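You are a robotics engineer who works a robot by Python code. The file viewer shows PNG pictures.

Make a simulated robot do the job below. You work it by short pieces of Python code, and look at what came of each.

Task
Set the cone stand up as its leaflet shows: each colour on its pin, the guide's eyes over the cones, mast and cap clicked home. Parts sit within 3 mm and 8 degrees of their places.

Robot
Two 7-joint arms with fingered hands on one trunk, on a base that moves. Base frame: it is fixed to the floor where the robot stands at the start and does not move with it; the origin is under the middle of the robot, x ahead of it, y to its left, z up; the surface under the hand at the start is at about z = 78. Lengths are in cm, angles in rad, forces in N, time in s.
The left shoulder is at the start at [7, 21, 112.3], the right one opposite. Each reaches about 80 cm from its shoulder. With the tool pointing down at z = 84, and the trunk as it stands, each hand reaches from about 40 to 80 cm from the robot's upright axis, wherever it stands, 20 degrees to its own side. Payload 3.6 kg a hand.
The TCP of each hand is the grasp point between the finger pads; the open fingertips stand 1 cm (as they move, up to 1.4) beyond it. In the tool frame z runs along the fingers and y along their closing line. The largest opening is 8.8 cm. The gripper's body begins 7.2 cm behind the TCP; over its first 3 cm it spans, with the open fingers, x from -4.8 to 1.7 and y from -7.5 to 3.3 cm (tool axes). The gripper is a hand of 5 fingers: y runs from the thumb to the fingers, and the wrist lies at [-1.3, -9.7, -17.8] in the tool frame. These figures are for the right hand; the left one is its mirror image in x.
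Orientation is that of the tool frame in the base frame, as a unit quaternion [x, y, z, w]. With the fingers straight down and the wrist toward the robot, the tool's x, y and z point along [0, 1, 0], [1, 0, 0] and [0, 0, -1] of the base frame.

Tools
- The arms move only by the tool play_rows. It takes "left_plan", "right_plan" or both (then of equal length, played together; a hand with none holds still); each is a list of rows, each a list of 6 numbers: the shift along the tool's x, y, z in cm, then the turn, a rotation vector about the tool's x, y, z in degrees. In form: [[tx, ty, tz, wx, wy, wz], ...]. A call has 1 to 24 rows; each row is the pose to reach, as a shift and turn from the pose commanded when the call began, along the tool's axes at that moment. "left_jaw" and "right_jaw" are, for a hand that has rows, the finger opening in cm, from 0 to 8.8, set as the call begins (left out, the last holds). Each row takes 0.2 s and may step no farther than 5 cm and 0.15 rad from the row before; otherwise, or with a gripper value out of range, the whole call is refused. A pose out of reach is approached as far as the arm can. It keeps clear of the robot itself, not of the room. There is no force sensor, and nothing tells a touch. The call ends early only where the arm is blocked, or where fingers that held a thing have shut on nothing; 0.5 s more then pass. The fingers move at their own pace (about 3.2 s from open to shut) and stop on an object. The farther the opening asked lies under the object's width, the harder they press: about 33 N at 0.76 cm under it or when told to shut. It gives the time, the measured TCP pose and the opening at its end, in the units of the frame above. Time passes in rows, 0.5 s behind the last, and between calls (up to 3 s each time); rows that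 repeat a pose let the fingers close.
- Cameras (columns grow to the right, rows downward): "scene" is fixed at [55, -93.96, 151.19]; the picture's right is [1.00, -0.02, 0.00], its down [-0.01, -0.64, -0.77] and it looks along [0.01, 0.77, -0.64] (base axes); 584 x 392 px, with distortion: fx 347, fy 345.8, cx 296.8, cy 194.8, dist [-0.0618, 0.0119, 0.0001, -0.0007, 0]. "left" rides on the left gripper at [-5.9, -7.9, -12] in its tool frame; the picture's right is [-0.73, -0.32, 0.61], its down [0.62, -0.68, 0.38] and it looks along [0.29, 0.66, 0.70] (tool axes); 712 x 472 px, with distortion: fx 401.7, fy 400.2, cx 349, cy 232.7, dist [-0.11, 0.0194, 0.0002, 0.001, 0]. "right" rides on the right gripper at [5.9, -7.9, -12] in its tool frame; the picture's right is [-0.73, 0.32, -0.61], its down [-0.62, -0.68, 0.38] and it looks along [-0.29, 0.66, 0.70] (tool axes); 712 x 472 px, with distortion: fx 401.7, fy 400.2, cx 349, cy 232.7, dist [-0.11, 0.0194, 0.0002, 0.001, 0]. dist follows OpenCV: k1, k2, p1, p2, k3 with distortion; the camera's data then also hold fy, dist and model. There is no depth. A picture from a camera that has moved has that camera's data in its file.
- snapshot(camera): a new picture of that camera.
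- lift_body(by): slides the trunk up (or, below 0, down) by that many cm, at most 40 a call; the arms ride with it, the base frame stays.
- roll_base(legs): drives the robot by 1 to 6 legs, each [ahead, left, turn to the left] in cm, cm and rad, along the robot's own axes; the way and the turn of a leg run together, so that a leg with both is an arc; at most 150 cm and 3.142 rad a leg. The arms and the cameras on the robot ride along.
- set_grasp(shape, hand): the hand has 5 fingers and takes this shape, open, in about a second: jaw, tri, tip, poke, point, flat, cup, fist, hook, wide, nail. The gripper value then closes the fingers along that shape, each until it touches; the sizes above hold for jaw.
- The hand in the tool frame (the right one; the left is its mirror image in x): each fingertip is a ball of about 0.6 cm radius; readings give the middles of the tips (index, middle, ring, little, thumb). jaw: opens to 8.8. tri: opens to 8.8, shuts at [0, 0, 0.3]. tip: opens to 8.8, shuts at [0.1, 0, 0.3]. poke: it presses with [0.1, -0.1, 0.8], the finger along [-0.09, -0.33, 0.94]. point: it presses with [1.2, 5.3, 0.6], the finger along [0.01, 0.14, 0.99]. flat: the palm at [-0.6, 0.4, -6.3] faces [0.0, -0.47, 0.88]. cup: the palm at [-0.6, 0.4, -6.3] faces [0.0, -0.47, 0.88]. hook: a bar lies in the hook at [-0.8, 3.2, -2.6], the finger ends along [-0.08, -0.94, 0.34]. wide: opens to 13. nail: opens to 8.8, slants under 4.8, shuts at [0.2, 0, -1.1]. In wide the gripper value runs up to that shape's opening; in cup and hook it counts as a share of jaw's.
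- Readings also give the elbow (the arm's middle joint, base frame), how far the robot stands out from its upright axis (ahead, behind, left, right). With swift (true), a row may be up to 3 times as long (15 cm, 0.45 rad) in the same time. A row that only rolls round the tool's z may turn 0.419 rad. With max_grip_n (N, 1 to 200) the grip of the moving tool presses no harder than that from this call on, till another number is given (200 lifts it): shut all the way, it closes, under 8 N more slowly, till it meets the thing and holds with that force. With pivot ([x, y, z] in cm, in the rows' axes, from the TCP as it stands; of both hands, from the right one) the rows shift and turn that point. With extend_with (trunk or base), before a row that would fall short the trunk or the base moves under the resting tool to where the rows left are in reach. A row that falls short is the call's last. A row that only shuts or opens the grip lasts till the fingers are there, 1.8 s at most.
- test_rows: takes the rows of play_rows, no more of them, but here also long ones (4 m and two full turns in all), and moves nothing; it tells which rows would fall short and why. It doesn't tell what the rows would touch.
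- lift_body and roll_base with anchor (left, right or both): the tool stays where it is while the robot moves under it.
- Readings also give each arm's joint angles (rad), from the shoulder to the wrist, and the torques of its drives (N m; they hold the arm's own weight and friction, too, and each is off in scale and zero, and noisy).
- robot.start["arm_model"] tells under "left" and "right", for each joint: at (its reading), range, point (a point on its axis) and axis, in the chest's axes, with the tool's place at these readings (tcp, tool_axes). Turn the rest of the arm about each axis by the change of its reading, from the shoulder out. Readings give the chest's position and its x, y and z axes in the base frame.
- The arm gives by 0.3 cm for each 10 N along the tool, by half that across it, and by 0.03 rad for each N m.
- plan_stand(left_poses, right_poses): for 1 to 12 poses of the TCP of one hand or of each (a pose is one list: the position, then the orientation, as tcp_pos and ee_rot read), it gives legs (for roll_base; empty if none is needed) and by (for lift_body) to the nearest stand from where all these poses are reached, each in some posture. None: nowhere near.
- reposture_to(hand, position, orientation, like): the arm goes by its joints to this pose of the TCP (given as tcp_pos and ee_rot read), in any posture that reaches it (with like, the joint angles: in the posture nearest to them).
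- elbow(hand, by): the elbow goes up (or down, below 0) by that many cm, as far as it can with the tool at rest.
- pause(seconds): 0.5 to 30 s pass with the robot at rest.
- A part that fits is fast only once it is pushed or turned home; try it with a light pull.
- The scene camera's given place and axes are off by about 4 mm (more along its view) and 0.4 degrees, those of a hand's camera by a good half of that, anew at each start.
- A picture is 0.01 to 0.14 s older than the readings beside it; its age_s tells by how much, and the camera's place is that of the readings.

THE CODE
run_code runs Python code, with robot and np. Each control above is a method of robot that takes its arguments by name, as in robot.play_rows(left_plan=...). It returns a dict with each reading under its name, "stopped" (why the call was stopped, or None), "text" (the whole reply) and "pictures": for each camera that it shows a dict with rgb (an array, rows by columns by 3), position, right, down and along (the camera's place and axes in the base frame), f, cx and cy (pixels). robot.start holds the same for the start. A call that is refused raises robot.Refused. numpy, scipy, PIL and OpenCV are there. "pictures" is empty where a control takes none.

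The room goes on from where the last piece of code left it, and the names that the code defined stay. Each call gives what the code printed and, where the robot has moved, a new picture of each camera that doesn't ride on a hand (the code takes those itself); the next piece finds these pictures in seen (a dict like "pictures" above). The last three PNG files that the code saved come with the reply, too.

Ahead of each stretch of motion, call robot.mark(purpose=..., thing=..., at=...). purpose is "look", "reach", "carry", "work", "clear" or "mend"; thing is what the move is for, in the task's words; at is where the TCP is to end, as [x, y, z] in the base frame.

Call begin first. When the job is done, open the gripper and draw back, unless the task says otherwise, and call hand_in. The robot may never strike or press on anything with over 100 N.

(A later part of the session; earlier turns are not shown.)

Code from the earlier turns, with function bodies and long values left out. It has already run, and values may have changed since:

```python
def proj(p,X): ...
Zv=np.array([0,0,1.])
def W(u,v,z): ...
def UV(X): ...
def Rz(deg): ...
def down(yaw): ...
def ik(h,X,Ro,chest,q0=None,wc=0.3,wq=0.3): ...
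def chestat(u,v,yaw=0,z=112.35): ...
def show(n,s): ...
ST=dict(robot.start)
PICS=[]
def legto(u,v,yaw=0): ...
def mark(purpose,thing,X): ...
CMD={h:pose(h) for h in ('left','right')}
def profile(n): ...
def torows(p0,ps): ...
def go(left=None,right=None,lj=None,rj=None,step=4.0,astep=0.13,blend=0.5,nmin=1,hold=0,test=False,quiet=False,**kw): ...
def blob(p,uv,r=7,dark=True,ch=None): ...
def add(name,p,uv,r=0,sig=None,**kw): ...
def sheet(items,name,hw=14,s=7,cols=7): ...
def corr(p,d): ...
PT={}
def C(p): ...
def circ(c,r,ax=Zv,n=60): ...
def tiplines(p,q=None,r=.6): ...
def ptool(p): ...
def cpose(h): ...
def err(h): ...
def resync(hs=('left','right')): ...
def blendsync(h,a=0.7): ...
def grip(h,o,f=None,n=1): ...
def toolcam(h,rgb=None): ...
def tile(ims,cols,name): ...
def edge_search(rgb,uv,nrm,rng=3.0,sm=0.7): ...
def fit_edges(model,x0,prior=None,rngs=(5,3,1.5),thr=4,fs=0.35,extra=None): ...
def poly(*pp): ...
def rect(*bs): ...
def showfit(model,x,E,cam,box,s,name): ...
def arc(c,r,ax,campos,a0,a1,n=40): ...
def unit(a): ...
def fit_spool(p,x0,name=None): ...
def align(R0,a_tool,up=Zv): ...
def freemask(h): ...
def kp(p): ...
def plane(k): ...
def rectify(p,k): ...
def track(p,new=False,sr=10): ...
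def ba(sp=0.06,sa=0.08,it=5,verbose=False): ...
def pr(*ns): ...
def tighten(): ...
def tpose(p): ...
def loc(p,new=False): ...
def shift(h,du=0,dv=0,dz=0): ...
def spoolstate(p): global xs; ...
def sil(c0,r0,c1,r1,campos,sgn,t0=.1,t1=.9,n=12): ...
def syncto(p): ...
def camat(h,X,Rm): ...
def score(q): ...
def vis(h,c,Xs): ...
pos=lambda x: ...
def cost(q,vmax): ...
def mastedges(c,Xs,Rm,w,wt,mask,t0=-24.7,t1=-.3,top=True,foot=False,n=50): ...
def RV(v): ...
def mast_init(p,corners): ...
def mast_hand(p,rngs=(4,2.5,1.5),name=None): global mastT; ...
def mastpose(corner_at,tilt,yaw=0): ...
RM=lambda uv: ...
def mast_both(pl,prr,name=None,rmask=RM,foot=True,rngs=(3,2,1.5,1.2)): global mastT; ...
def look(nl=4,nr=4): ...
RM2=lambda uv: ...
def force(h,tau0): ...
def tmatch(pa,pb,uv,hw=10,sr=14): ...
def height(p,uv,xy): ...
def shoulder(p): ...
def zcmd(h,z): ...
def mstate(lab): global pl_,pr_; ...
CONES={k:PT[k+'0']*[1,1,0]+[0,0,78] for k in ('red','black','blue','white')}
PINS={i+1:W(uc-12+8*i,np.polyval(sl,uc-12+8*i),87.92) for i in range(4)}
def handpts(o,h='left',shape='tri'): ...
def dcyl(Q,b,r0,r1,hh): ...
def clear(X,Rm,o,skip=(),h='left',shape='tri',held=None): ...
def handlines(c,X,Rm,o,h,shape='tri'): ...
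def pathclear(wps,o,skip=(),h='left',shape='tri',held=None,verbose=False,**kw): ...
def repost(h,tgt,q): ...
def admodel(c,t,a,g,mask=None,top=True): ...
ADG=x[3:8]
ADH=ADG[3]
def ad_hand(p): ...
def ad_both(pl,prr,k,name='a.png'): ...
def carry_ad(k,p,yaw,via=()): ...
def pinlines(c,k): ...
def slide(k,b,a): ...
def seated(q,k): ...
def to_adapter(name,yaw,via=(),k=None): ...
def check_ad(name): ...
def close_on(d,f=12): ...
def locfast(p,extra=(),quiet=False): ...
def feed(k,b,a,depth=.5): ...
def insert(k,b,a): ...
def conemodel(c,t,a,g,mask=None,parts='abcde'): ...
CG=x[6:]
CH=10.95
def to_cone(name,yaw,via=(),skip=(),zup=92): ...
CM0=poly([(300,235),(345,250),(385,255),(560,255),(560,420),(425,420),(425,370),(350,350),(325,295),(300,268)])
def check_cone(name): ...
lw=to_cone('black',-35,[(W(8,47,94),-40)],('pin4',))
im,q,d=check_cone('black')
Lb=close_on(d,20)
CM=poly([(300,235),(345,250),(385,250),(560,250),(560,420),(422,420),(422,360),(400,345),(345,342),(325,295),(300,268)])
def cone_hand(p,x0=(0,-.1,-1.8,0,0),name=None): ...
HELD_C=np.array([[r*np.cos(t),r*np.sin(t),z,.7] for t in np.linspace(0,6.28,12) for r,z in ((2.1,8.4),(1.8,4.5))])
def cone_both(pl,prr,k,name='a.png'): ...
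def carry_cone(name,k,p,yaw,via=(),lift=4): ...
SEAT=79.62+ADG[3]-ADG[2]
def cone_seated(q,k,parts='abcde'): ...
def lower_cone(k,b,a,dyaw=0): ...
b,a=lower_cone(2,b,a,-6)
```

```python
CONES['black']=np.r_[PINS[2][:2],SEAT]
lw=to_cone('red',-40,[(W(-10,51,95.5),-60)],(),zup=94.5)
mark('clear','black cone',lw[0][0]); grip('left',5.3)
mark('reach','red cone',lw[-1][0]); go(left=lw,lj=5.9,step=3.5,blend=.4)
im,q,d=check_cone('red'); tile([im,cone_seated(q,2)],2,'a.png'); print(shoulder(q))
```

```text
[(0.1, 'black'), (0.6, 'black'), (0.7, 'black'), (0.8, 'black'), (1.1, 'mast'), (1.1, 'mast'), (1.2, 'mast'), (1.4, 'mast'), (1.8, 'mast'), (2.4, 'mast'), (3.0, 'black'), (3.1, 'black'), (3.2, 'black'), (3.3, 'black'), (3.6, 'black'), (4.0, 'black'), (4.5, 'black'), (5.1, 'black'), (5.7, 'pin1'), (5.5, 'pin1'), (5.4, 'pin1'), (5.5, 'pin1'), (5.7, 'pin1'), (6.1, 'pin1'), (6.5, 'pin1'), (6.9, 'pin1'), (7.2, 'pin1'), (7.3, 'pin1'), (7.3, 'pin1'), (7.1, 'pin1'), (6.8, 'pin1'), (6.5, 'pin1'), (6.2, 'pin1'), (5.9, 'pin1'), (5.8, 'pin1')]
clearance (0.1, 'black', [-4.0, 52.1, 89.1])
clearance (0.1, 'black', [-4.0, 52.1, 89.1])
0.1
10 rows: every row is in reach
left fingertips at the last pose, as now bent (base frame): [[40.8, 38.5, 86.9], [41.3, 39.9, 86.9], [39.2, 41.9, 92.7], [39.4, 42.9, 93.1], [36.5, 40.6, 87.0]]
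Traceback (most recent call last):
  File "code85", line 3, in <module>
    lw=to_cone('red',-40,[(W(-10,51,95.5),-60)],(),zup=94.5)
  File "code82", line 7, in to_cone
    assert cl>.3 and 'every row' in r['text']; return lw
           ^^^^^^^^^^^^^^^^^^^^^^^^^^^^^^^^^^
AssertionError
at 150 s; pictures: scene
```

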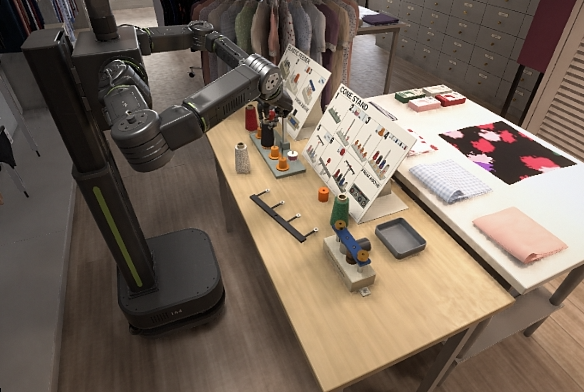

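```python
def to_cone(name,yaw,via=(),skip=(),zup=92):
    X0,R0=CMD['left']; g=CONES[name]+[0,0,9.15]+W(.08,0,-.05)
    lw=[(np.r_[X0[:2],zup],R0)]+[(v,down(y)) for v,y in via]+[(g+[0,0,6],down(yaw)),(g,down(yaw))]
    cl=pathclear(lw,5.8,(name,)+tuple(skip),verbose=True,blend=.4); r=go(left=lw,test=True)
    assert cl>-.1 and 'every row' in r['text']; return lw
lw=to_cone('red',-40,[(W(-10,51,95.5),-60)],(),zup=94.5)
mark('clear','black cone',lw[0][0]); grip('left',5.3)
mark('reach','red cone',lw[-1][0]); go(left=lw,lj=5.9,step=3.5,blend=.4)
im,q,d=check_cone('red'); tile([im,cone_seated(q,2)],2,'a.png'); print(shoulder(q))
```

```text
[(0.1, 'black'), (0.6, 'black'), (0.7, 'black'), (0.8, 'black'), (1.1, 'mast'), (1.1, 'mast'), (1.2, 'mast'), (1.4, 'mast'), (1.8, 'mast'), (2.4, 'mast'), (3.0, 'black'), (3.1, 'black'), (3.2, 'black'), (3.3, 'black'), (3.6, 'black'), (4.0, 'black'), (4.5, 'black'), (5.1, 'black'), (5.7, 'pin1'), (5.5, 'pin1'), (5.4, 'pin1'), (5.5, 'pin1'), (5.7, 'pin1'), (6.0, 'pin1'), (6.4, 'pin1'), (6.8, 'pin1'), (7.1, 'pin1'), (7.2, 'pin1'), (7.2, 'pin1'), (7.0, 'pin1'), (6.7, 'pin1'), (6.4, 'pin1'), (6.1, 'pin1'), (5.8, 'pin1'), (5.7, 'pin1')]
clearance (0.1, 'black', [-4.0, 52.1, 89.1])
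10 rows: every row is in reach
left fingertips at the last pose, as now bent (base frame): [[40.8, 38.4, 86.8], [41.3, 39.8, 86.8], [39.2, 41.9, 92.6], [39.5, 42.8, 93.0], [36.6, 40.5, 86.9]]
left t 151.3 open 5.41 [[-0.64, 3.3, 0.4], [0.76, 3.29, 0.44], [2.14, -0.62, -4.71], [3.08, -0.64, -5.33], [-0.03, -3.32, 0.26]] None
t 154.7 stopped None chest [ -7.888   1.977 116.71 ]
left uvz [-22.541  50.999  87.06 ] open 5.91 q [ 1.47  0.96 -1.84  1.99  1.03 -0.69  0.56] elb [-53.  28. 114.]
  left meas-cmd [-0.158  0.104 -0.04 ] deg [-0.111 -0.028 -0.092]
left n 22 [ 0.074 -0.031 -0.057  0.097 -0.103  0.006] res 0.14
right n 67 [ 0.022 -0.05   0.071  0.009  0.065 -0.032] res 0.04
cone in tool [-0.051 -0.015  0.118] res 0.16 tool-cmd [-0.131  0.063 -0.062] 5.91
cone 2 off its seat by [ 0.016  0.039 -0.036] res 0.07
(np.float64(104.619), 0.99)
at 155 s; pictures: scene, a.png
```

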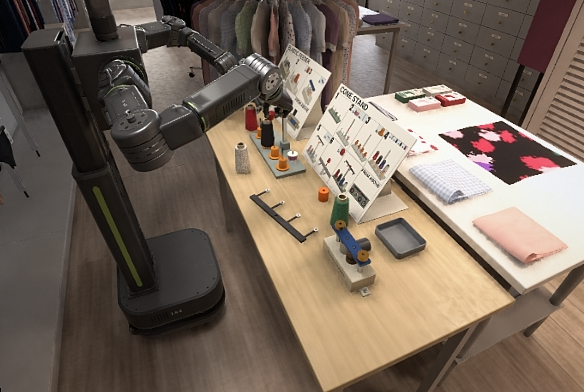

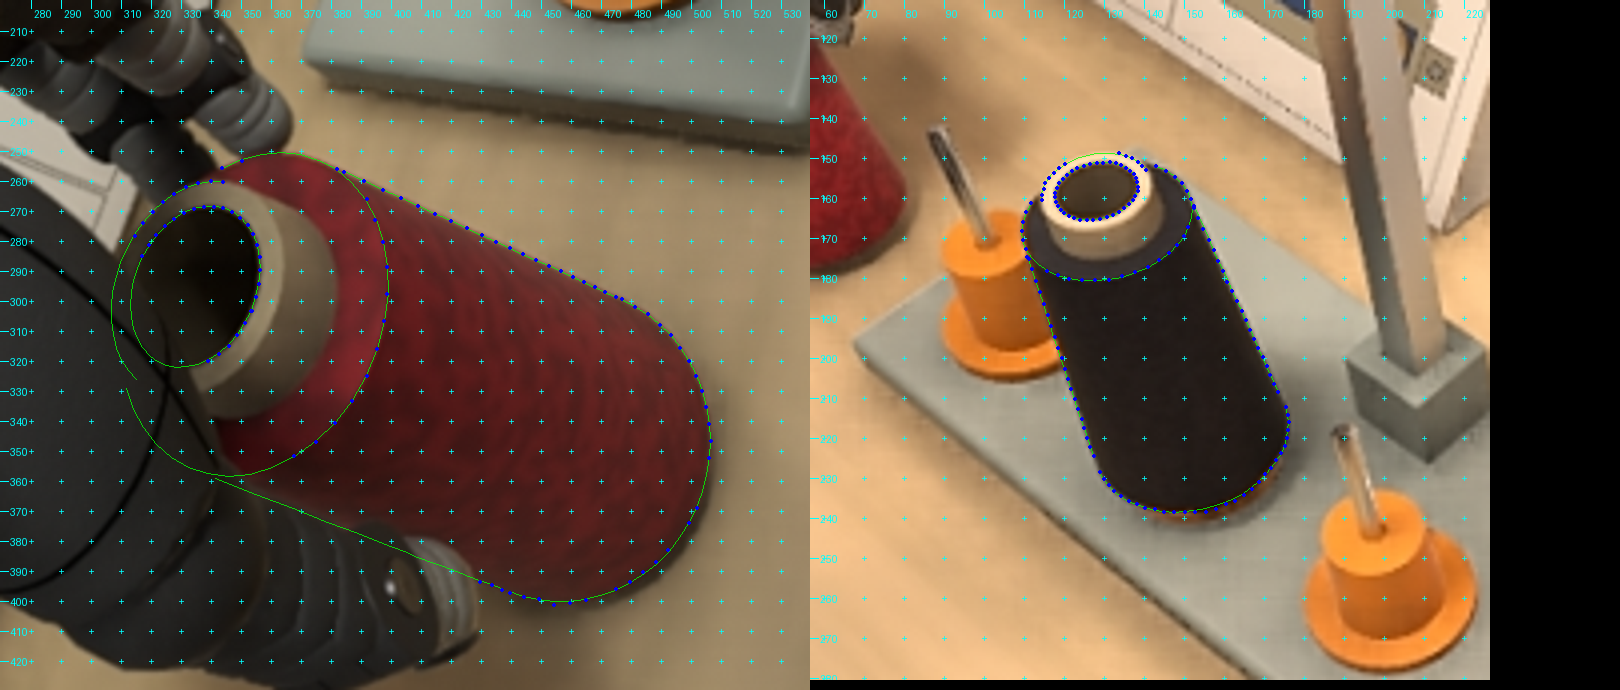

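```python
Lb=close_on(d,20)
print(clear(PINS[1]+[0,0,1.2],down(-38),5.4,('pin1','red')))
b,a=carry_cone('red',1,Lb,-38,[(W(-19,51.3,99.5),-39)],lift=8)
if np.linalg.norm((b-PINS[1])[:2])<.5: b,a=lower_cone(1,b,a)
```

```text
left t 156.8 open 3.19 [[-0.71, 2.24, 0.24], [0.69, 2.25, 0.38], [2.0, -0.54, -5.14], [3.0, -0.67, -5.67], [0.01, -2.6, 0.25]] None
(2.6, 'black')
cone in hand [-0.005 -0.26  -1.943  0.004 -0.004] res 0.18
[(5.9, 'pin1'), (6.2, 'pin1'), (6.5, 'pin1'), (6.8, 'pin1'), (7.1, 'pin1'), (7.1, 'pin1'), (7.1, 'pin1'), (7.1, 'pin1'), (7.1, 'pin1'), (7.1, 'pin1'), (7.0, 'pin1'), (6.9, 'pin1'), (6.7, 'pin1'), (6.5, 'pin1'), (6.1, 'pin1'), (5.7, 'pin1'), (5.4, 'pin1'), (5.1, 'pin1'), (4.8, 'pin1'), (4.6, 'pin1'), (4.3, 'pin1'), (3.9, 'pin1'), (3.5, 'pin1'), (3.1, 'pin1'), (2.8, 'pin1'), (2.6, 'pin1'), (2.5, 'pin1'), (2.4, 'pin1'), (2.4, 'pin1'), (2.4, 'pin1'), (2.3, 'pin1'), (2.1, 'pin1'), (1.7, 'pin1'), (1.3, 'pin1'), (1.2, 'pin1')]
clearance (1.2, 'pin1', [-12.1, 52.1, 97.4])
10 rows: every row is in reach
left fingertips at the last pose, as now bent (base frame): [[45.8, 29.3, 88.6], [46.2, 30.7, 88.6], [43.9, 32.7, 94.0], [44.0, 33.6, 94.5], [41.5, 31.3, 88.7]]
t 159.2 stopped None chest [ -7.845   2.003 116.76 ]
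left uvz [-12.237  52.064  97.5  ] open 3.19 q [ 1.68  0.68 -1.75  1.98  1.15 -0.94  0.8 ] elb [-46.  34. 119.]
  left meas-cmd [-0.153 -0.019  0.094] deg [-0.031 -0.09  -0.12 ]
left n 27 [ 0.052 -0.019 -0.075  0.021 -0.119 -0.003] res 0.09
right n 60 [ 0.011 -0.058  0.082  0.008  0.067 -0.033] res 0.03
cone in hand [ 0.034 -0.265 -1.915  0.017 -0.017] res 0.13
 one cam: bottom-pin [0.191 0.068 0.393] axis [-0.02  -0.003  1.   ]
 both: bottom-pin [0.188 0.066 0.414] axis [-0.02  -0.005  1.   ] res 0.18 tool-cmd [0.005 0.013 0.02 ]
left n 9 [ 0.127 -0.122  0.098  0.095 -0.042  0.032] res 0.06
right n 66 [ 0.026 -0.05   0.082  0.005  0.067 -0.026] res 0.03
stopped None
cone in hand [ 0.026 -0.283 -1.934  0.017 -0.017] res 0.08
 one cam: bottom-pin [-0.018 -0.015 -7.848] axis [0.    0.004 1.   ]
 both: bottom-pin [-0.019 -0.003 -7.869] axis [0.001 0.005 1.   ] res 0.17 tool-cmd [-0.008  0.038  0.043]
bottom over seat 0.03248437683259908
at 161 s; pictures: scene, b.png, a.png
```

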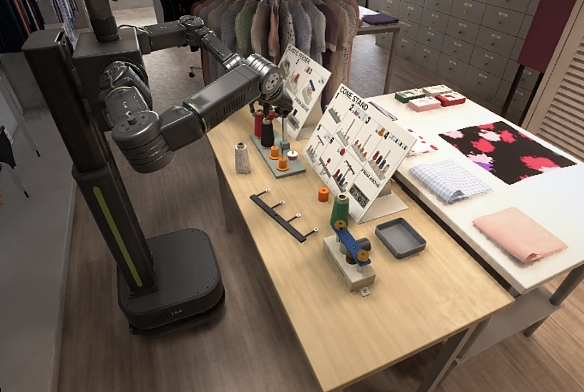

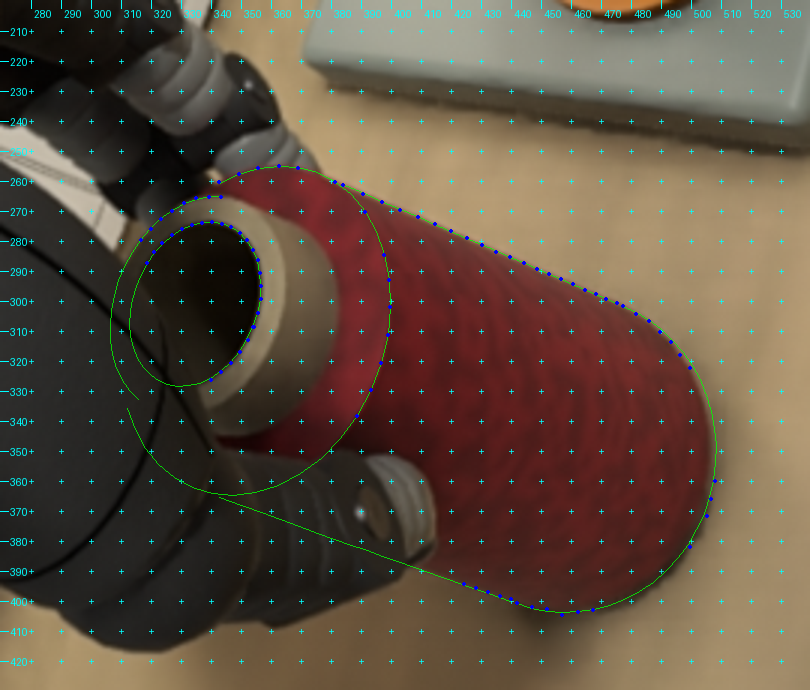

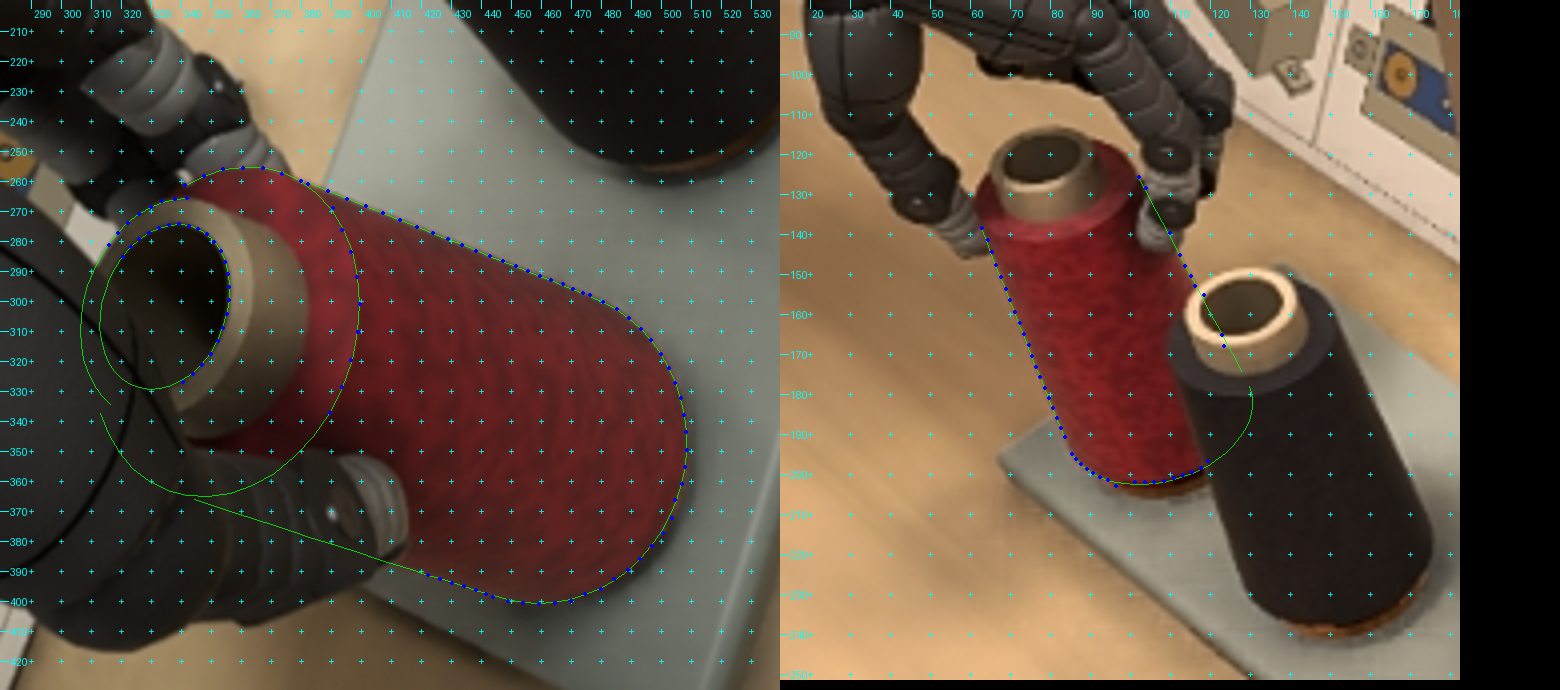

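```python
CONES['red']=np.r_[PINS[1][:2],SEAT]
lw=to_cone('blue',-35,[(W(-18,50,95.5),-38)],(),zup=94.5)
mark('clear','red cone',lw[0][0]); grip('left',5.3)
mark('reach','blue cone',lw[-1][0]); go(left=lw,lj=5.9,step=3.8,blend=.4)
im,q,d=check_cone('blue'); tile([im,cone_seated(q,1,'abc')],2,'a.png')
```

```text
[(0.0, 'red'), (0.6, 'red'), (0.8, 'red'), (1.3, 'red'), (2.0, 'red'), (2.4, 'red'), (2.6, 'red'), (2.8, 'red'), (3.1, 'red'), (3.2, 'red'), (3.6, 'red'), (4.0, 'red'), (4.7, 'red'), (5.4, 'red'), (6.3, 'red'), (7.2, 'red'), (8.2, 'red'), (9.1, 'red'), (10.1, 'red'), (11.1, 'red'), (12.2, 'red'), (13.2, 'red'), (14.3, 'red'), (15.4, 'red'), (16.5, 'red'), (17.6, 'red'), (18.7, 'red'), (19.6, 'red'), (20.3, 'red'), (20.6, 'red'), (20.6, 'red'), (20.6, 'red'), (20.4, 'leafL'), (19.8, 'leafL'), (19.7, 'leafL')]
clearance (0.0, 'red', [-12.1, 52.1, 89.1])
12 rows: every row is in reach
left fingertips at the last pose, as now bent (base frame): [[26.9, 49.8, 86.8], [27.2, 51.2, 86.8], [24.9, 53.2, 92.6], [25.1, 54.1, 93.0], [22.5, 51.6, 86.9]]
left t 163.1 open 5.31 [[-0.72, 3.27, 0.32], [0.71, 3.18, 0.23], [2.08, -0.63, -4.71], [3.12, -0.74, -5.22], [0.0, -3.27, 0.36]] None
t 166.3 stopped None chest [ -7.996   1.815 116.21 ]
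left uvz [-38.181  42.176  87.06 ] open 5.81 q [ 1.5   1.56 -1.92  2.19  1.26 -0.59  0.1 ] elb [-60.  12. 115.]
  left meas-cmd [-0.134  0.147 -0.04 ] deg [-0.044 -0.252 -0.257]
left n 20 [ 0.041  0.01  -0.01   0.013 -0.016  0.041] res 0.09
right n 67 [-0.002  0.009  0.036 -0.103  0.067  0.082] res 0.05
cone in tool [0.056 0.069 0.115] res 0.08 tool-cmd [-0.073  0.     0.005] 5.81
cone 1 off its seat by [-0.017 -0.031  0.016] res 0.10
at 166 s; pictures: scene, a.png
```

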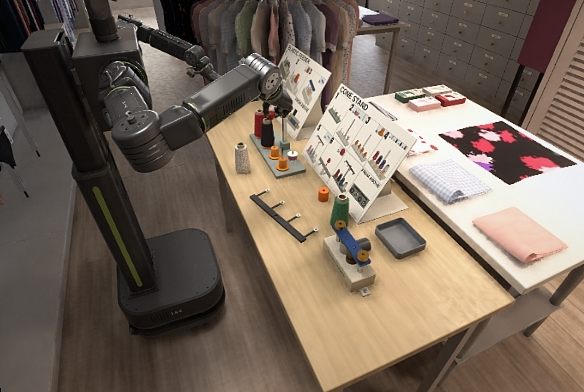

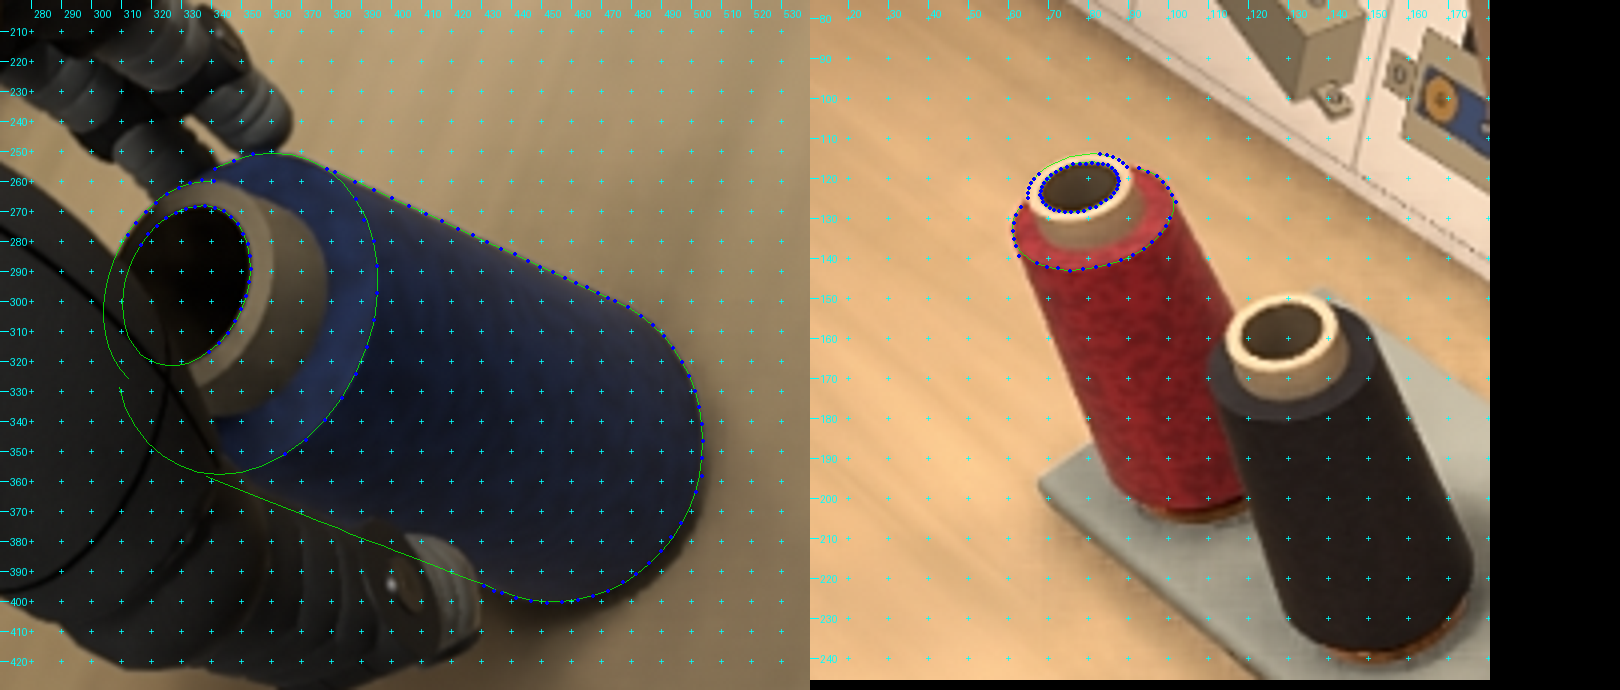

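```python
Lb=close_on(d,20)
print(clear(PINS[3]+[0,0,1.2],down(-50),5.4,('pin3','blue')))
b,a=carry_cone('blue',3,Lb,-50,[(W(-20,44,98),-40),(W(2.8,45.3,100.7),-50)],lift=4)
if np.linalg.norm((b-PINS[3])[:2])<.5: b,a=lower_cone(3,b,a)
```

```text
3.27 [[-0.68, 2.19, 0.36], [0.79, 2.16, 0.34], [2.11, -0.64, -4.9], [3.0, -0.66, -5.36], [-0.1, -2.49, 0.19]]
(1.2, 'mast')
cone in hand [ 0.002 -0.23  -1.892  0.002 -0.005] res 0.11
[(18.8, 'leafL'), (19.0, 'leafL'), (19.2, 'leafL'), (19.4, 'leafL'), (18.7, 'red'), (17.4, 'red'), (16.1, 'red'), (14.9, 'red'), (13.8, 'red'), (12.8, 'red'), (11.4, 'red'), (10.1, 'red'), (8.8, 'red'), (7.5, 'red'), (6.3, 'red'), (5.2, 'red'), (4.3, 'red'), (3.4, 'red'), (3.0, 'red'), (2.8, 'red'), (3.0, 'red'), (3.7, 'red'), (3.0, 'black'), (2.6, 'black'), (2.4, 'black'), (2.8, 'black'), (3.4, 'black'), (4.2, 'black'), (4.2, 'white'), (3.9, 'pin3'), (3.1, 'pin3'), (2.2, 'mast'), (1.5, 'mast'), (1.3, 'mast'), (1.2, 'mast')]
clearance (1.2, 'mast', [3.9, 52.1, 97.5])
18 rows: every row is in reach
left fingertips at the last pose, as now bent (base frame): [[51.4, 14.1, 88.7], [52.1, 15.4, 88.7], [50.3, 17.8, 93.9], [50.6, 18.7, 94.4], [47.5, 16.8, 88.8]]
t 173.2 stopped None chest [ -7.866   1.979 116.34 ]
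left uvz [ 3.796 52.163 97.46 ] open 2.92 q [ 1.66  0.21 -1.7   1.64  1.25 -0.92  0.7 ] elb [-33.  39. 118.]
  left meas-cmd [-0.142  0.081  0.003] deg [-0.044  0.014  0.051]
left n 59 [ 0.089 -0.102  0.028  0.011 -0.028 -0.022] res 0.06
right n 43 [-0.078 -0.001  0.051  0.001 -0.017  0.019] res 0.04
cone in hand [ 0.057 -0.319 -1.874 -0.008 -0.012] res 0.18
 one cam: bottom-pin [-0.18   0.136  0.364] axis [ 0.001 -0.013  1.   ]
 both: bottom-pin [-0.17   0.155  0.308] axis [ 0.002 -0.011  1.   ] res 0.18 tool-cmd [-0.065  0.013 -0.02 ]
left n 41 [ 0.115 -0.18  -0.199 -0.065 -0.096 -0.005] res 0.08
right n 51 [-0.067 -0.003  0.049 -0.004 -0.025  0.017] res 0.04
stopped None
cone in hand [-0.001 -0.318 -1.874 -0.008 -0.011] res 0.16
 one cam: bottom-pin [ 0.009 -0.121 -7.698] axis [0.    0.001 1.   ]
 both: bottom-pin [ 0.015 -0.098 -7.723] axis [0.    0.001 1.   ] res 0.20 tool-cmd [-0.073 -0.018  0.097]
bottom over seat 0.17817867849906577
at 175 s; pictures: scene, b.png, a.png
```

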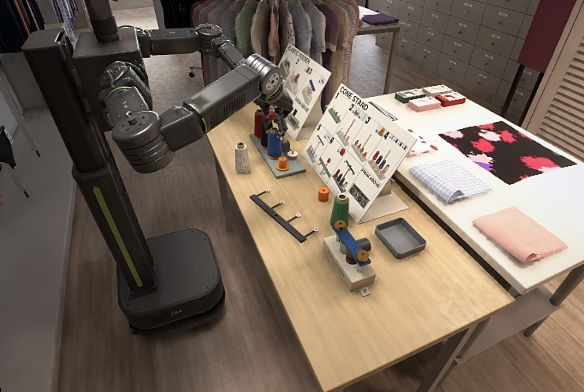

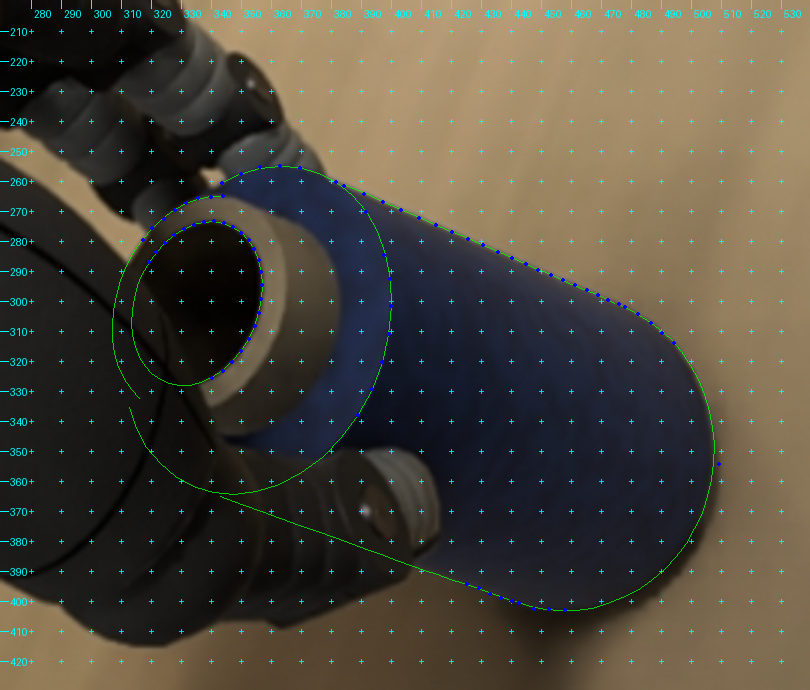

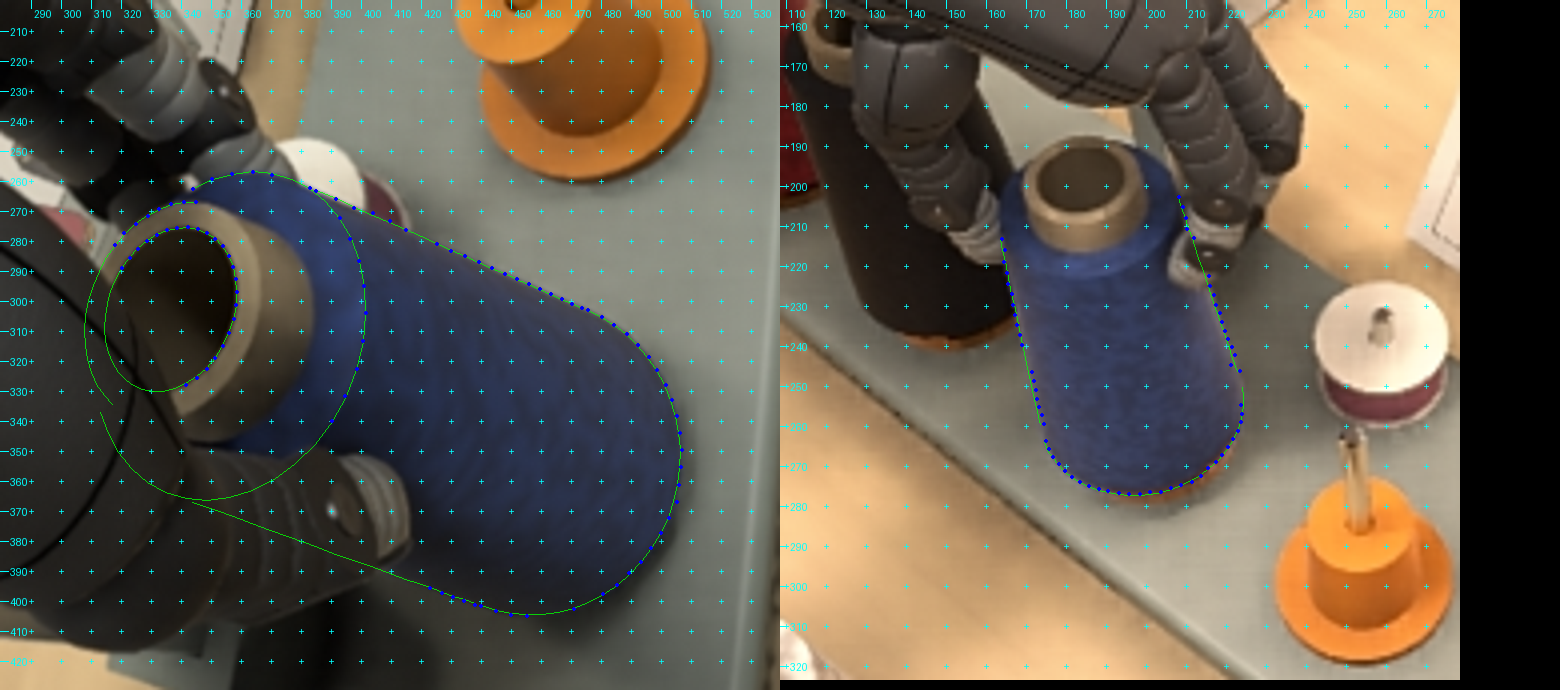

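```python
CONES['blue']=np.r_[PINS[3][:2],SEAT]
go(left=[shift('left',0,.08,-.16)],lj=5.3,hold=4,quiet=True); print(ST['left_opening'])
lw=to_cone('white',-45,[(W(4.5,47,95.5),-48)],('blue',),zup=94.5)
mark('reach','white cone',lw[-1][0]); go(left=lw,lj=5.9,step=3.3,blend=.4)
im,q,d=check_cone('white'); tile([im,cone_seated(q,3)],2,'a.png'); print(shoulder(q))
```

```text
5.39
[(1.2, 'mast'), (1.2, 'mast'), (1.2, 'mast'), (1.2, 'mast'), (1.2, 'mast'), (1.3, 'mast'), (1.5, 'mast'), (1.7, 'mast'), (2.0, 'mast'), (2.4, 'mast'), (2.9, 'mast'), (3.5, 'mast'), (4.1, 'mast'), (4.7, 'mast'), (5.3, 'mast'), (6.0, 'mast'), (6.7, 'mast'), (7.3, 'mast'), (7.8, 'pin3'), (8.1, 'pin3'), (8.4, 'pin3'), (8.8, 'pin3'), (9.2, 'pin3'), (9.6, 'pin3'), (9.7, 'pin3'), (9.7, 'pin3'), (9.6, 'pin3'), (9.4, 'pin3'), (9.1, 'pin3'), (8.8, 'pin3'), (8.4, 'pin3'), (8.1, 'pin3'), (7.8, 'pin3'), (7.6, 'pin3'), (7.6, 'pin3')]
clearance (1.2, 'mast', [4.1, 52.1, 89.1])
8 rows: every row is in reach
left fingertips at the last pose, as now bent (base frame): [[40.9, 7.2, 86.7], [41.6, 8.5, 86.7], [38.5, 11.3, 91.8], [38.8, 12.2, 92.5], [35.1, 10.5, 86.8]]
t 179.6 stopped None chest [ -7.767   1.929 116.36 ]
left uvz [ 5.766 38.991 87.16 ] open 6.04 q [ 1.48  0.11 -1.87  1.98  0.71 -1.1   1.35] elb [-30.  39. 113.]
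  left meas-cmd [0.016 0.035 0.06 ] deg [-0.248  0.066  0.044]
left n 47 [ 0.138 -0.168 -0.043 -0.068 -0.056 -0.003] res 0.07
right n 62 [-0.077 -0.014  0.048  0.002 -0.015  0.018] res 0.03
cone in tool [ 0.066 -0.057  0.219] res 0.18 tool-cmd [-0.007 -0.045  0.063] 6.04
cone 3 off its seat by [-0.012 -0.045 -0.045] res 0.10
(np.float64(104.615), 0.98)
at 180 s; pictures: scene, a.png
```

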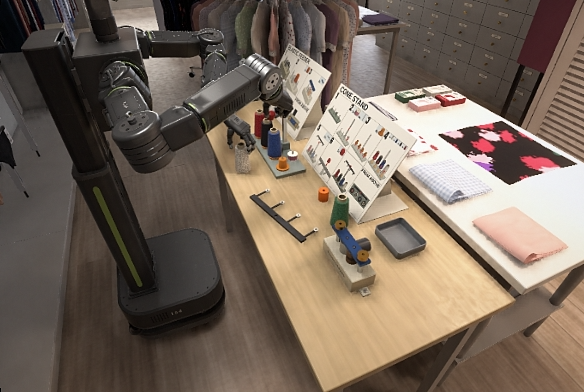

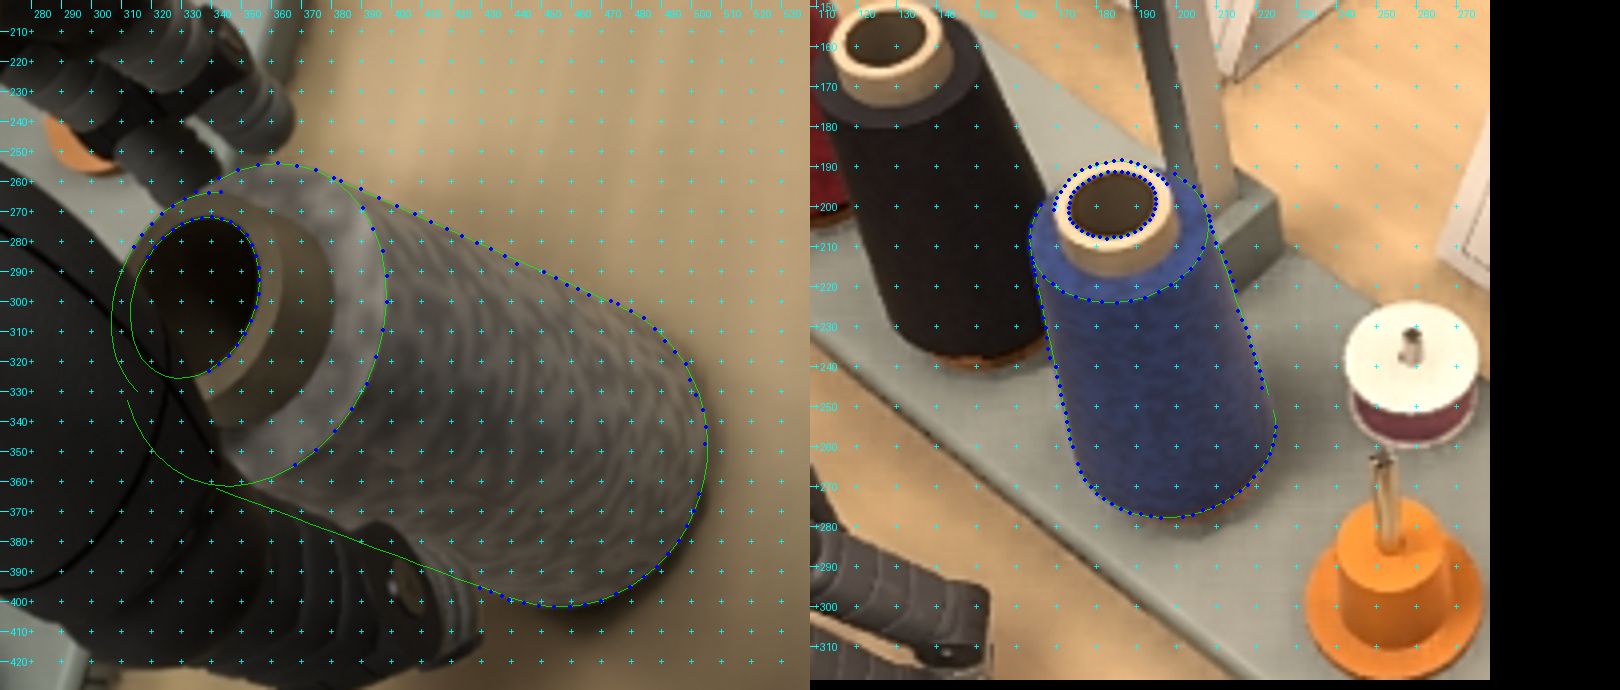

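```python
pa=[p for p in PICS if p['h']=='left'][-2]; cA,cB=C(pa),C(q); t=np.r_[PINS[4][:2],79.62+ADH]
mod=lambda x:admodel(cA,t+x,Zv,ADG)[:3]+admodel(cB,t+x,Zv,ADG)[:3]
x,E,m,sd=fit_edges(mod,np.zeros(3),rngs=(3,2,1.2)); print('adapter 4 off its seat',UV(x),m)
assert abs(x[2])<.15
Lb=close_on(d,20)
print(clear(PINS[4]+[0,0,1.2],down(-42),5.4,('pin4','white')))
b,a=carry_cone('white',4,Lb,-42,[(W(9.5,45.5,99.5),-43)],lift=4)
if np.linalg.norm((b-PINS[4])[:2])<.5: b,a=lower_cone(4,b+[0,0,.06],a)
```

```text
adapter 4 off its seat [-0.048  0.043 -0.036] 0.14611022300060308
left t 181.7 open 3.37 [[-0.79, 2.06, 0.32], [0.74, 2.11, 0.26], [2.13, -0.65, -5.1], [3.01, -0.68, -5.58], [-0.07, -2.63, 0.2]] None
(3.3, 'blue')
cone in hand [ 0.029 -0.523 -1.941 -0.003 -0.042] res 0.14
[(5.8, 'blue'), (5.8, 'blue'), (5.9, 'blue'), (5.9, 'blue'), (6.0, 'blue'), (6.1, 'blue'), (6.1, 'blue'), (6.2, 'blue'), (6.2, 'blue'), (6.3, 'blue'), (6.3, 'blue'), (6.0, 'blue'), (5.7, 'blue'), (5.5, 'blue'), (5.2, 'blue'), (5.0, 'blue'), (4.8, 'blue'), (4.6, 'blue'), (4.4, 'blue'), (4.2, 'blue'), (4.0, 'blue'), (3.8, 'blue'), (3.5, 'blue'), (3.3, 'blue'), (3.0, 'pin4'), (2.7, 'pin4'), (2.5, 'pin4'), (2.4, 'pin4'), (2.4, 'pin4'), (2.3, 'pin4'), (2.3, 'pin4'), (2.1, 'pin4'), (1.8, 'pin4'), (1.4, 'pin4'), (1.3, 'pin4')]
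clearance (1.3, 'pin4', [12.1, 52.3, 97.4])
11 rows: every row is in reach
left fingertips at the last pose, as now bent (base frame): [[54.7, 6.7, 88.5], [55.2, 8.1, 88.5], [53.3, 10.4, 94.0], [53.6, 11.2, 94.5], [50.5, 9.0, 88.8]]
t 184.2 stopped None chest [ -7.832   1.847 116.11 ]
left uvz [12.028 52.321 97.43 ] open 3.1 q [ 1.6  -0.08 -1.62  1.34  1.19 -1.08  0.8 ] elb [-24.  39. 117.]
  left meas-cmd [-0.064  0.044  0.041] deg [-0.003  0.192 -0.161]
left n 52 [ 0.065 -0.089 -0.045 -0.096 -0.027 -0.084] res 0.07
right n 32 [-0.077  0.002  0.055  0.01  -0.015  0.02 ] res 0.03
cone in hand [ 0.046 -0.532 -1.974  0.012 -0.04 ] res 0.20
 one cam: bottom-pin [-0.063 -0.13   0.457] axis [-0.006  0.011  1.   ]
 both: bottom-pin [-0.056 -0.106  0.4  ] axis [-0.005  0.013  1.   ] res 0.25 tool-cmd [-0.116 -0.016  0.022]
left n 36 [ 0.088 -0.049 -0.071 -0.084 -0.063 -0.084] res 0.09
right n 41 [-0.055 -0.029  0.052 -0.02  -0.031  0.019] res 0.03
stopped None
cone in hand [ 0.073 -0.525 -1.964  0.014 -0.039] res 0.20
 one cam: bottom-pin [ 0.064  0.003 -7.746] axis [-0.004 -0.003  1.   ]
 both: bottom-pin [ 0.077  0.041 -7.807] axis [-0.004 -0.002  1.   ] res 0.27 tool-cmd [-0.061 -0.019  0.162]
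bottom over seat 0.09425957850011457
at 186 s; pictures: scene, b.png, a.png
```

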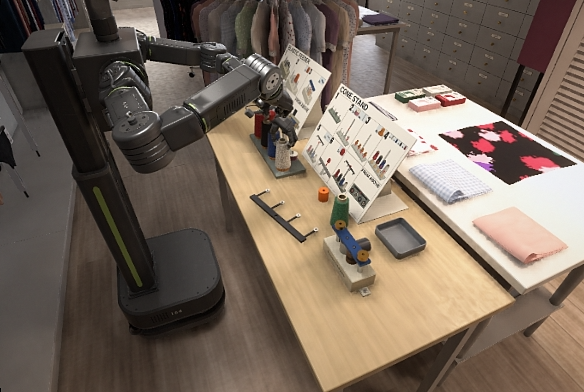

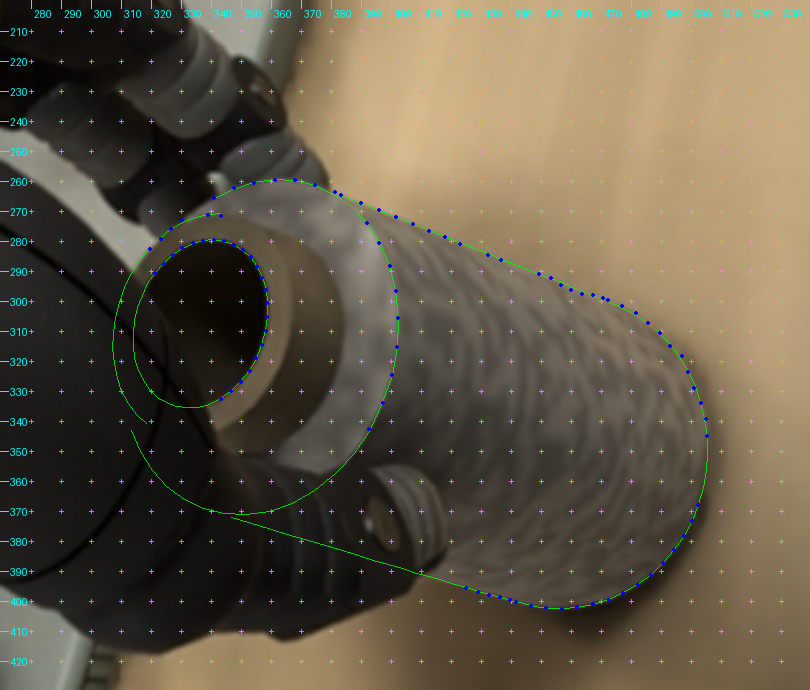

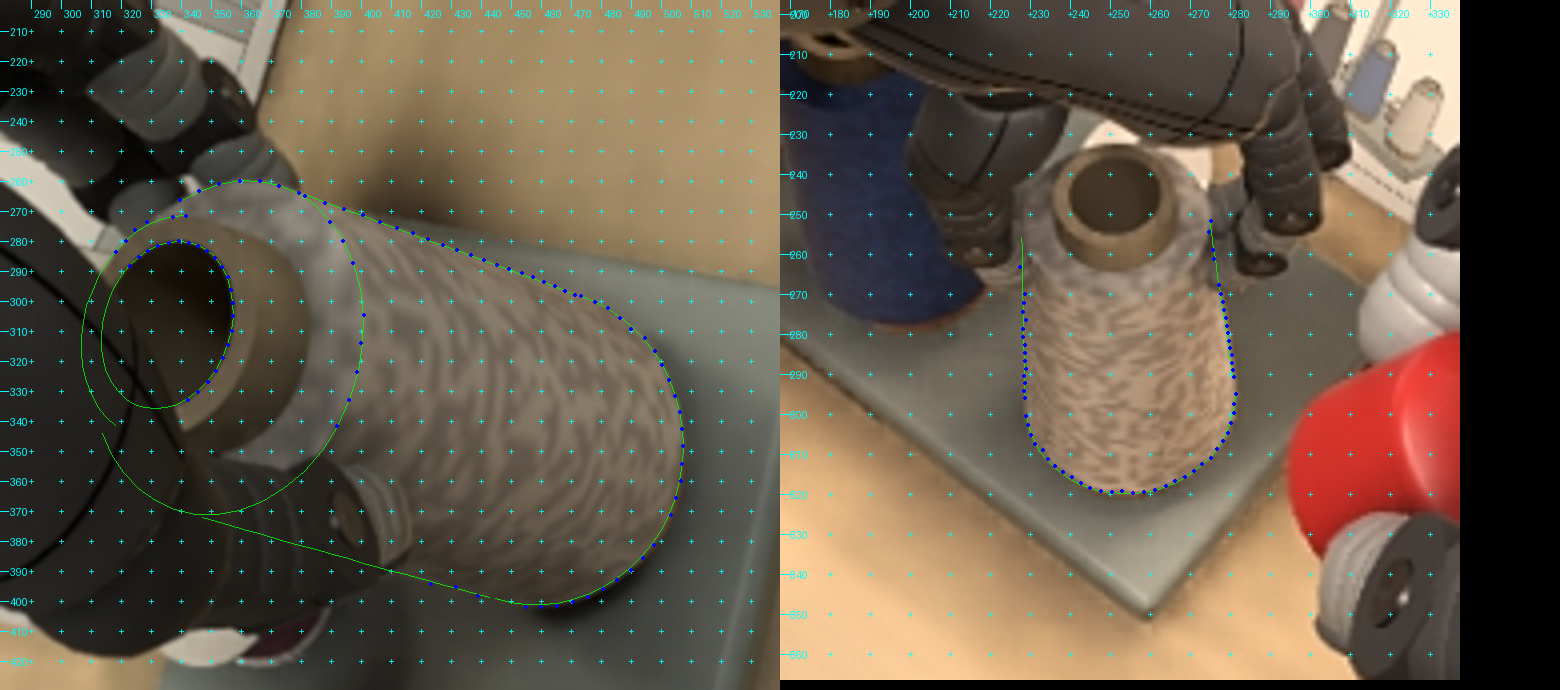

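```python
es=np.array([UV(PT['e%d'%i]) for i in (1,2,3,4)]); print(es); ga=np.degrees(np.arctan2(*(es[3]-es[0])[[1,0]])); print(ga)
Rp=down(ga-180); GH=W(*es.mean(0))+5.6*Rp[:,1]; GH[2]=78.6; gp=GH+1.8*Rp[:,0]+[0,0,.2]; print(UV(GH),UV(gp))
q0=np.array(ST['left_joint angles']); qg=np.array([1.6,0,-2.1,1.4,2.0,-1.1,-1.])
for st in [(5,2,-45,123),(10,2,-45,123),(15,2,-30,123),(20,2,-15,123),(28,2,0,123),(10,2,-45,117),(15,2,-30,117),(28,2,0,117),(20,2,-30,123),(15,2,-30,127),(5,2,-60,123)]:
    ch=chestat(*st); s=ik('left',gp,Rp,ch,qg); show(st,s); show('      up',ik('left',gp+[0,0,14],down(-140),ch,s['q']))
for z in (117,123,127):
    show('place%d'%z,ik('left',W(-2,57.5,107),down(0),chestat(-8,2,0,z),q0)); show('cap',ik('right',W(-.2,57.5,108),down(15),chestat(-8,2,0,z),np.array([1.9,.5,-1.9,1.7,-1.8,1,-2])))
```

```text
[[20.749 43.022 78.654]
 [28.387 45.38  78.668]
 [36.033 47.737 78.692]
 [43.669 50.122 78.669]]
17.213045145151167
[33.867 41.216 78.6  ] [35.586 41.749 78.8  ]
(5, 2, -45, 123) q [ 1.1   0.35 -1.63  0.96  2.03 -1.12 -1.69] err 0.00 0.0 marg 0.30 elb [  8.  46. 109.] wr [34. 51. 97.]
      up q [ 1.29  0.64 -1.56  1.54  1.87 -0.97 -0.95] err 0.00 0.0 marg 0.45 elb [  2.  51. 116.] wr [ 30.  50. 111.]
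(10, 2, -45, 123) q [ 1.08  0.54 -1.65  1.22  1.99 -1.05 -1.63] err 0.00 0.0 marg 0.36 elb [  8.  48. 110.] wr [34. 51. 97.]
      up q [ 1.24  0.8  -1.52  1.72  1.82 -0.97 -0.92] err 0.00 0.0 marg 0.44 elb [  2.  51. 116.] wr [ 30.  50. 111.]
(15, 2, -30, 123) q [ 1.13  0.29 -1.74  1.1   2.02 -1.13 -1.73] err 0.00 0.0 marg 0.28 elb [  9.  45. 110.] wr [34. 51. 97.]
      up q [ 1.31  0.56 -1.61  1.62  1.9  -1.01 -1.04] err 0.00 0.0 marg 0.40 elb [  2.  48. 116.] wr [ 30.  50. 111.]
(20, 2, -15, 123) q [ 1.15  0.04 -1.82  0.93  2.06 -1.23 -1.87] err 0.00 0.0 marg 0.19 elb [ 10.  40. 110.] wr [34. 51. 97.]
      up q [ 1.38  0.32 -1.71  1.5   2.02 -1.05 -1.2 ] err 0.00 0.0 marg 0.36 elb [  2.  44. 117.] wr [ 30.  50. 111.]
(28, 2, 0, 123) q [ 1.16 -0.1  -1.9   0.85  2.09 -1.32 -2.03] err 0.00 0.0 marg 0.10 elb [ 13.  36. 110.] wr [34. 51. 97.]
      up q [ 1.43  0.19 -1.78  1.44  2.12 -1.13 -1.4 ] err 0.00 0.0 marg 0.28 elb [  4.  39. 118.] wr [ 30.  50. 111.]
(10, 2, -45, 117) q [ 1.22  0.62 -1.69  1.4   2.03 -1.07 -1.52] err 0.00 0.0 marg 0.35 elb [  7.  50. 108.] wr [34. 51. 97.]
      up q [ 1.38  0.83 -1.53  1.79  1.9  -1.03 -0.85] err 0.00 0.0 marg 0.38 elb [  1.  52. 113.] wr [ 30.  50. 111.]
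(15, 2, -30, 117) q [ 1.27  0.36 -1.77  1.28  2.08 -1.13 -1.62] err 0.00 0.0 marg 0.28 elb [  7.  47. 108.] wr [34. 51. 97.]
      up q [ 1.43  0.59 -1.59  1.69  1.97 -1.07 -0.97] err 0.00 0.0 marg 0.34 elb [  1.  49. 113.] wr [ 30.  50. 111.]
(28, 2, 0, 117) q [ 1.32 -0.03 -1.92  1.08  2.18 -1.3  -1.91] err 0.00 0.0 marg 0.11 elb [ 11.  38. 109.] wr [34. 51. 97.]
      up q [ 1.56  0.21 -1.77  1.5   2.22 -1.16 -1.35] err 0.00 0.0 marg 0.25 elb [  4.  39. 116.] wr [ 30.  50. 111.]
(20, 2, -30, 123) q [ 1.13  0.46 -1.76  1.3   1.99 -1.09 -1.71] err 0.00 0.0 marg 0.33 elb [  9.  46. 110.] wr [34. 51. 97.]
      up q [ 1.28  0.72 -1.59  1.78  1.87 -1.02 -1.04] err 0.00 0.0 marg 0.40 elb [  2.  48. 116.] wr [ 30.  50. 111.]
(15, 2, -30, 127) q [ 1.04  0.22 -1.71  0.92  2.   -1.14 -1.84] err 0.00 0.0 marg 0.27 elb [ 10.  43. 111.] wr [34. 51. 97.]
      up q [ 1.2   0.54 -1.58  1.56  1.83 -1.   -1.09] err 0.00 0.0 marg 0.41 elb [  2.  47. 117.] wr [ 30.  50. 111.]
(5, 2, -60, 123) q [ 1.04  0.78 -1.6   1.31  2.04 -0.96 -1.59] err 0.00 0.0 marg 0.45 elb [  8.  51. 111.] wr [34. 51. 97.]
      up q [ 1.19  1.06 -1.48  1.8   1.82 -0.9  -0.86] err 0.00 0.0 marg 0.52 elb [  2.  54. 117.] wr [ 30.  50. 111.]
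place117 q [ 2.09  0.1  -1.99  1.52  1.46 -1.14  1.48] err 0.00 0.0 marg 0.27 elb [-29.  36. 131.] wr [ -3.  48. 125.]
cap q [ 1.97  0.62 -1.81  1.8  -1.79  1.12 -2.13] err 0.00 0.0 marg 0.30 elb [ 29.  34. 127.] wr [  4.  48. 126.]
place123 q [ 1.96  0.1  -2.    1.56  1.3  -1.13  1.57] err 0.00 0.0 marg 0.28 elb [-29.  38. 134.] wr [ -3.  48. 125.]
cap q [ 1.93  0.61 -1.94  1.84 -1.91  1.   -2.02] err 0.00 0.0 marg 0.42 elb [ 28.  34. 131.] wr [  4.  48. 126.]
place127 q [ 1.82  0.11 -1.95  1.55  1.15 -1.17  1.6 ] err 0.00 0.0 marg 0.24 elb [-30.  39. 134.] wr [ -3.  48. 125.]
cap q [ 1.83  0.61 -1.93  1.84 -2.03  0.98 -1.97] err 0.00 0.0 marg 0.44 elb [ 28.  35. 133.] wr [  4.  48. 126.]
at 186 s; pictures: none, as the robot has not moved
```

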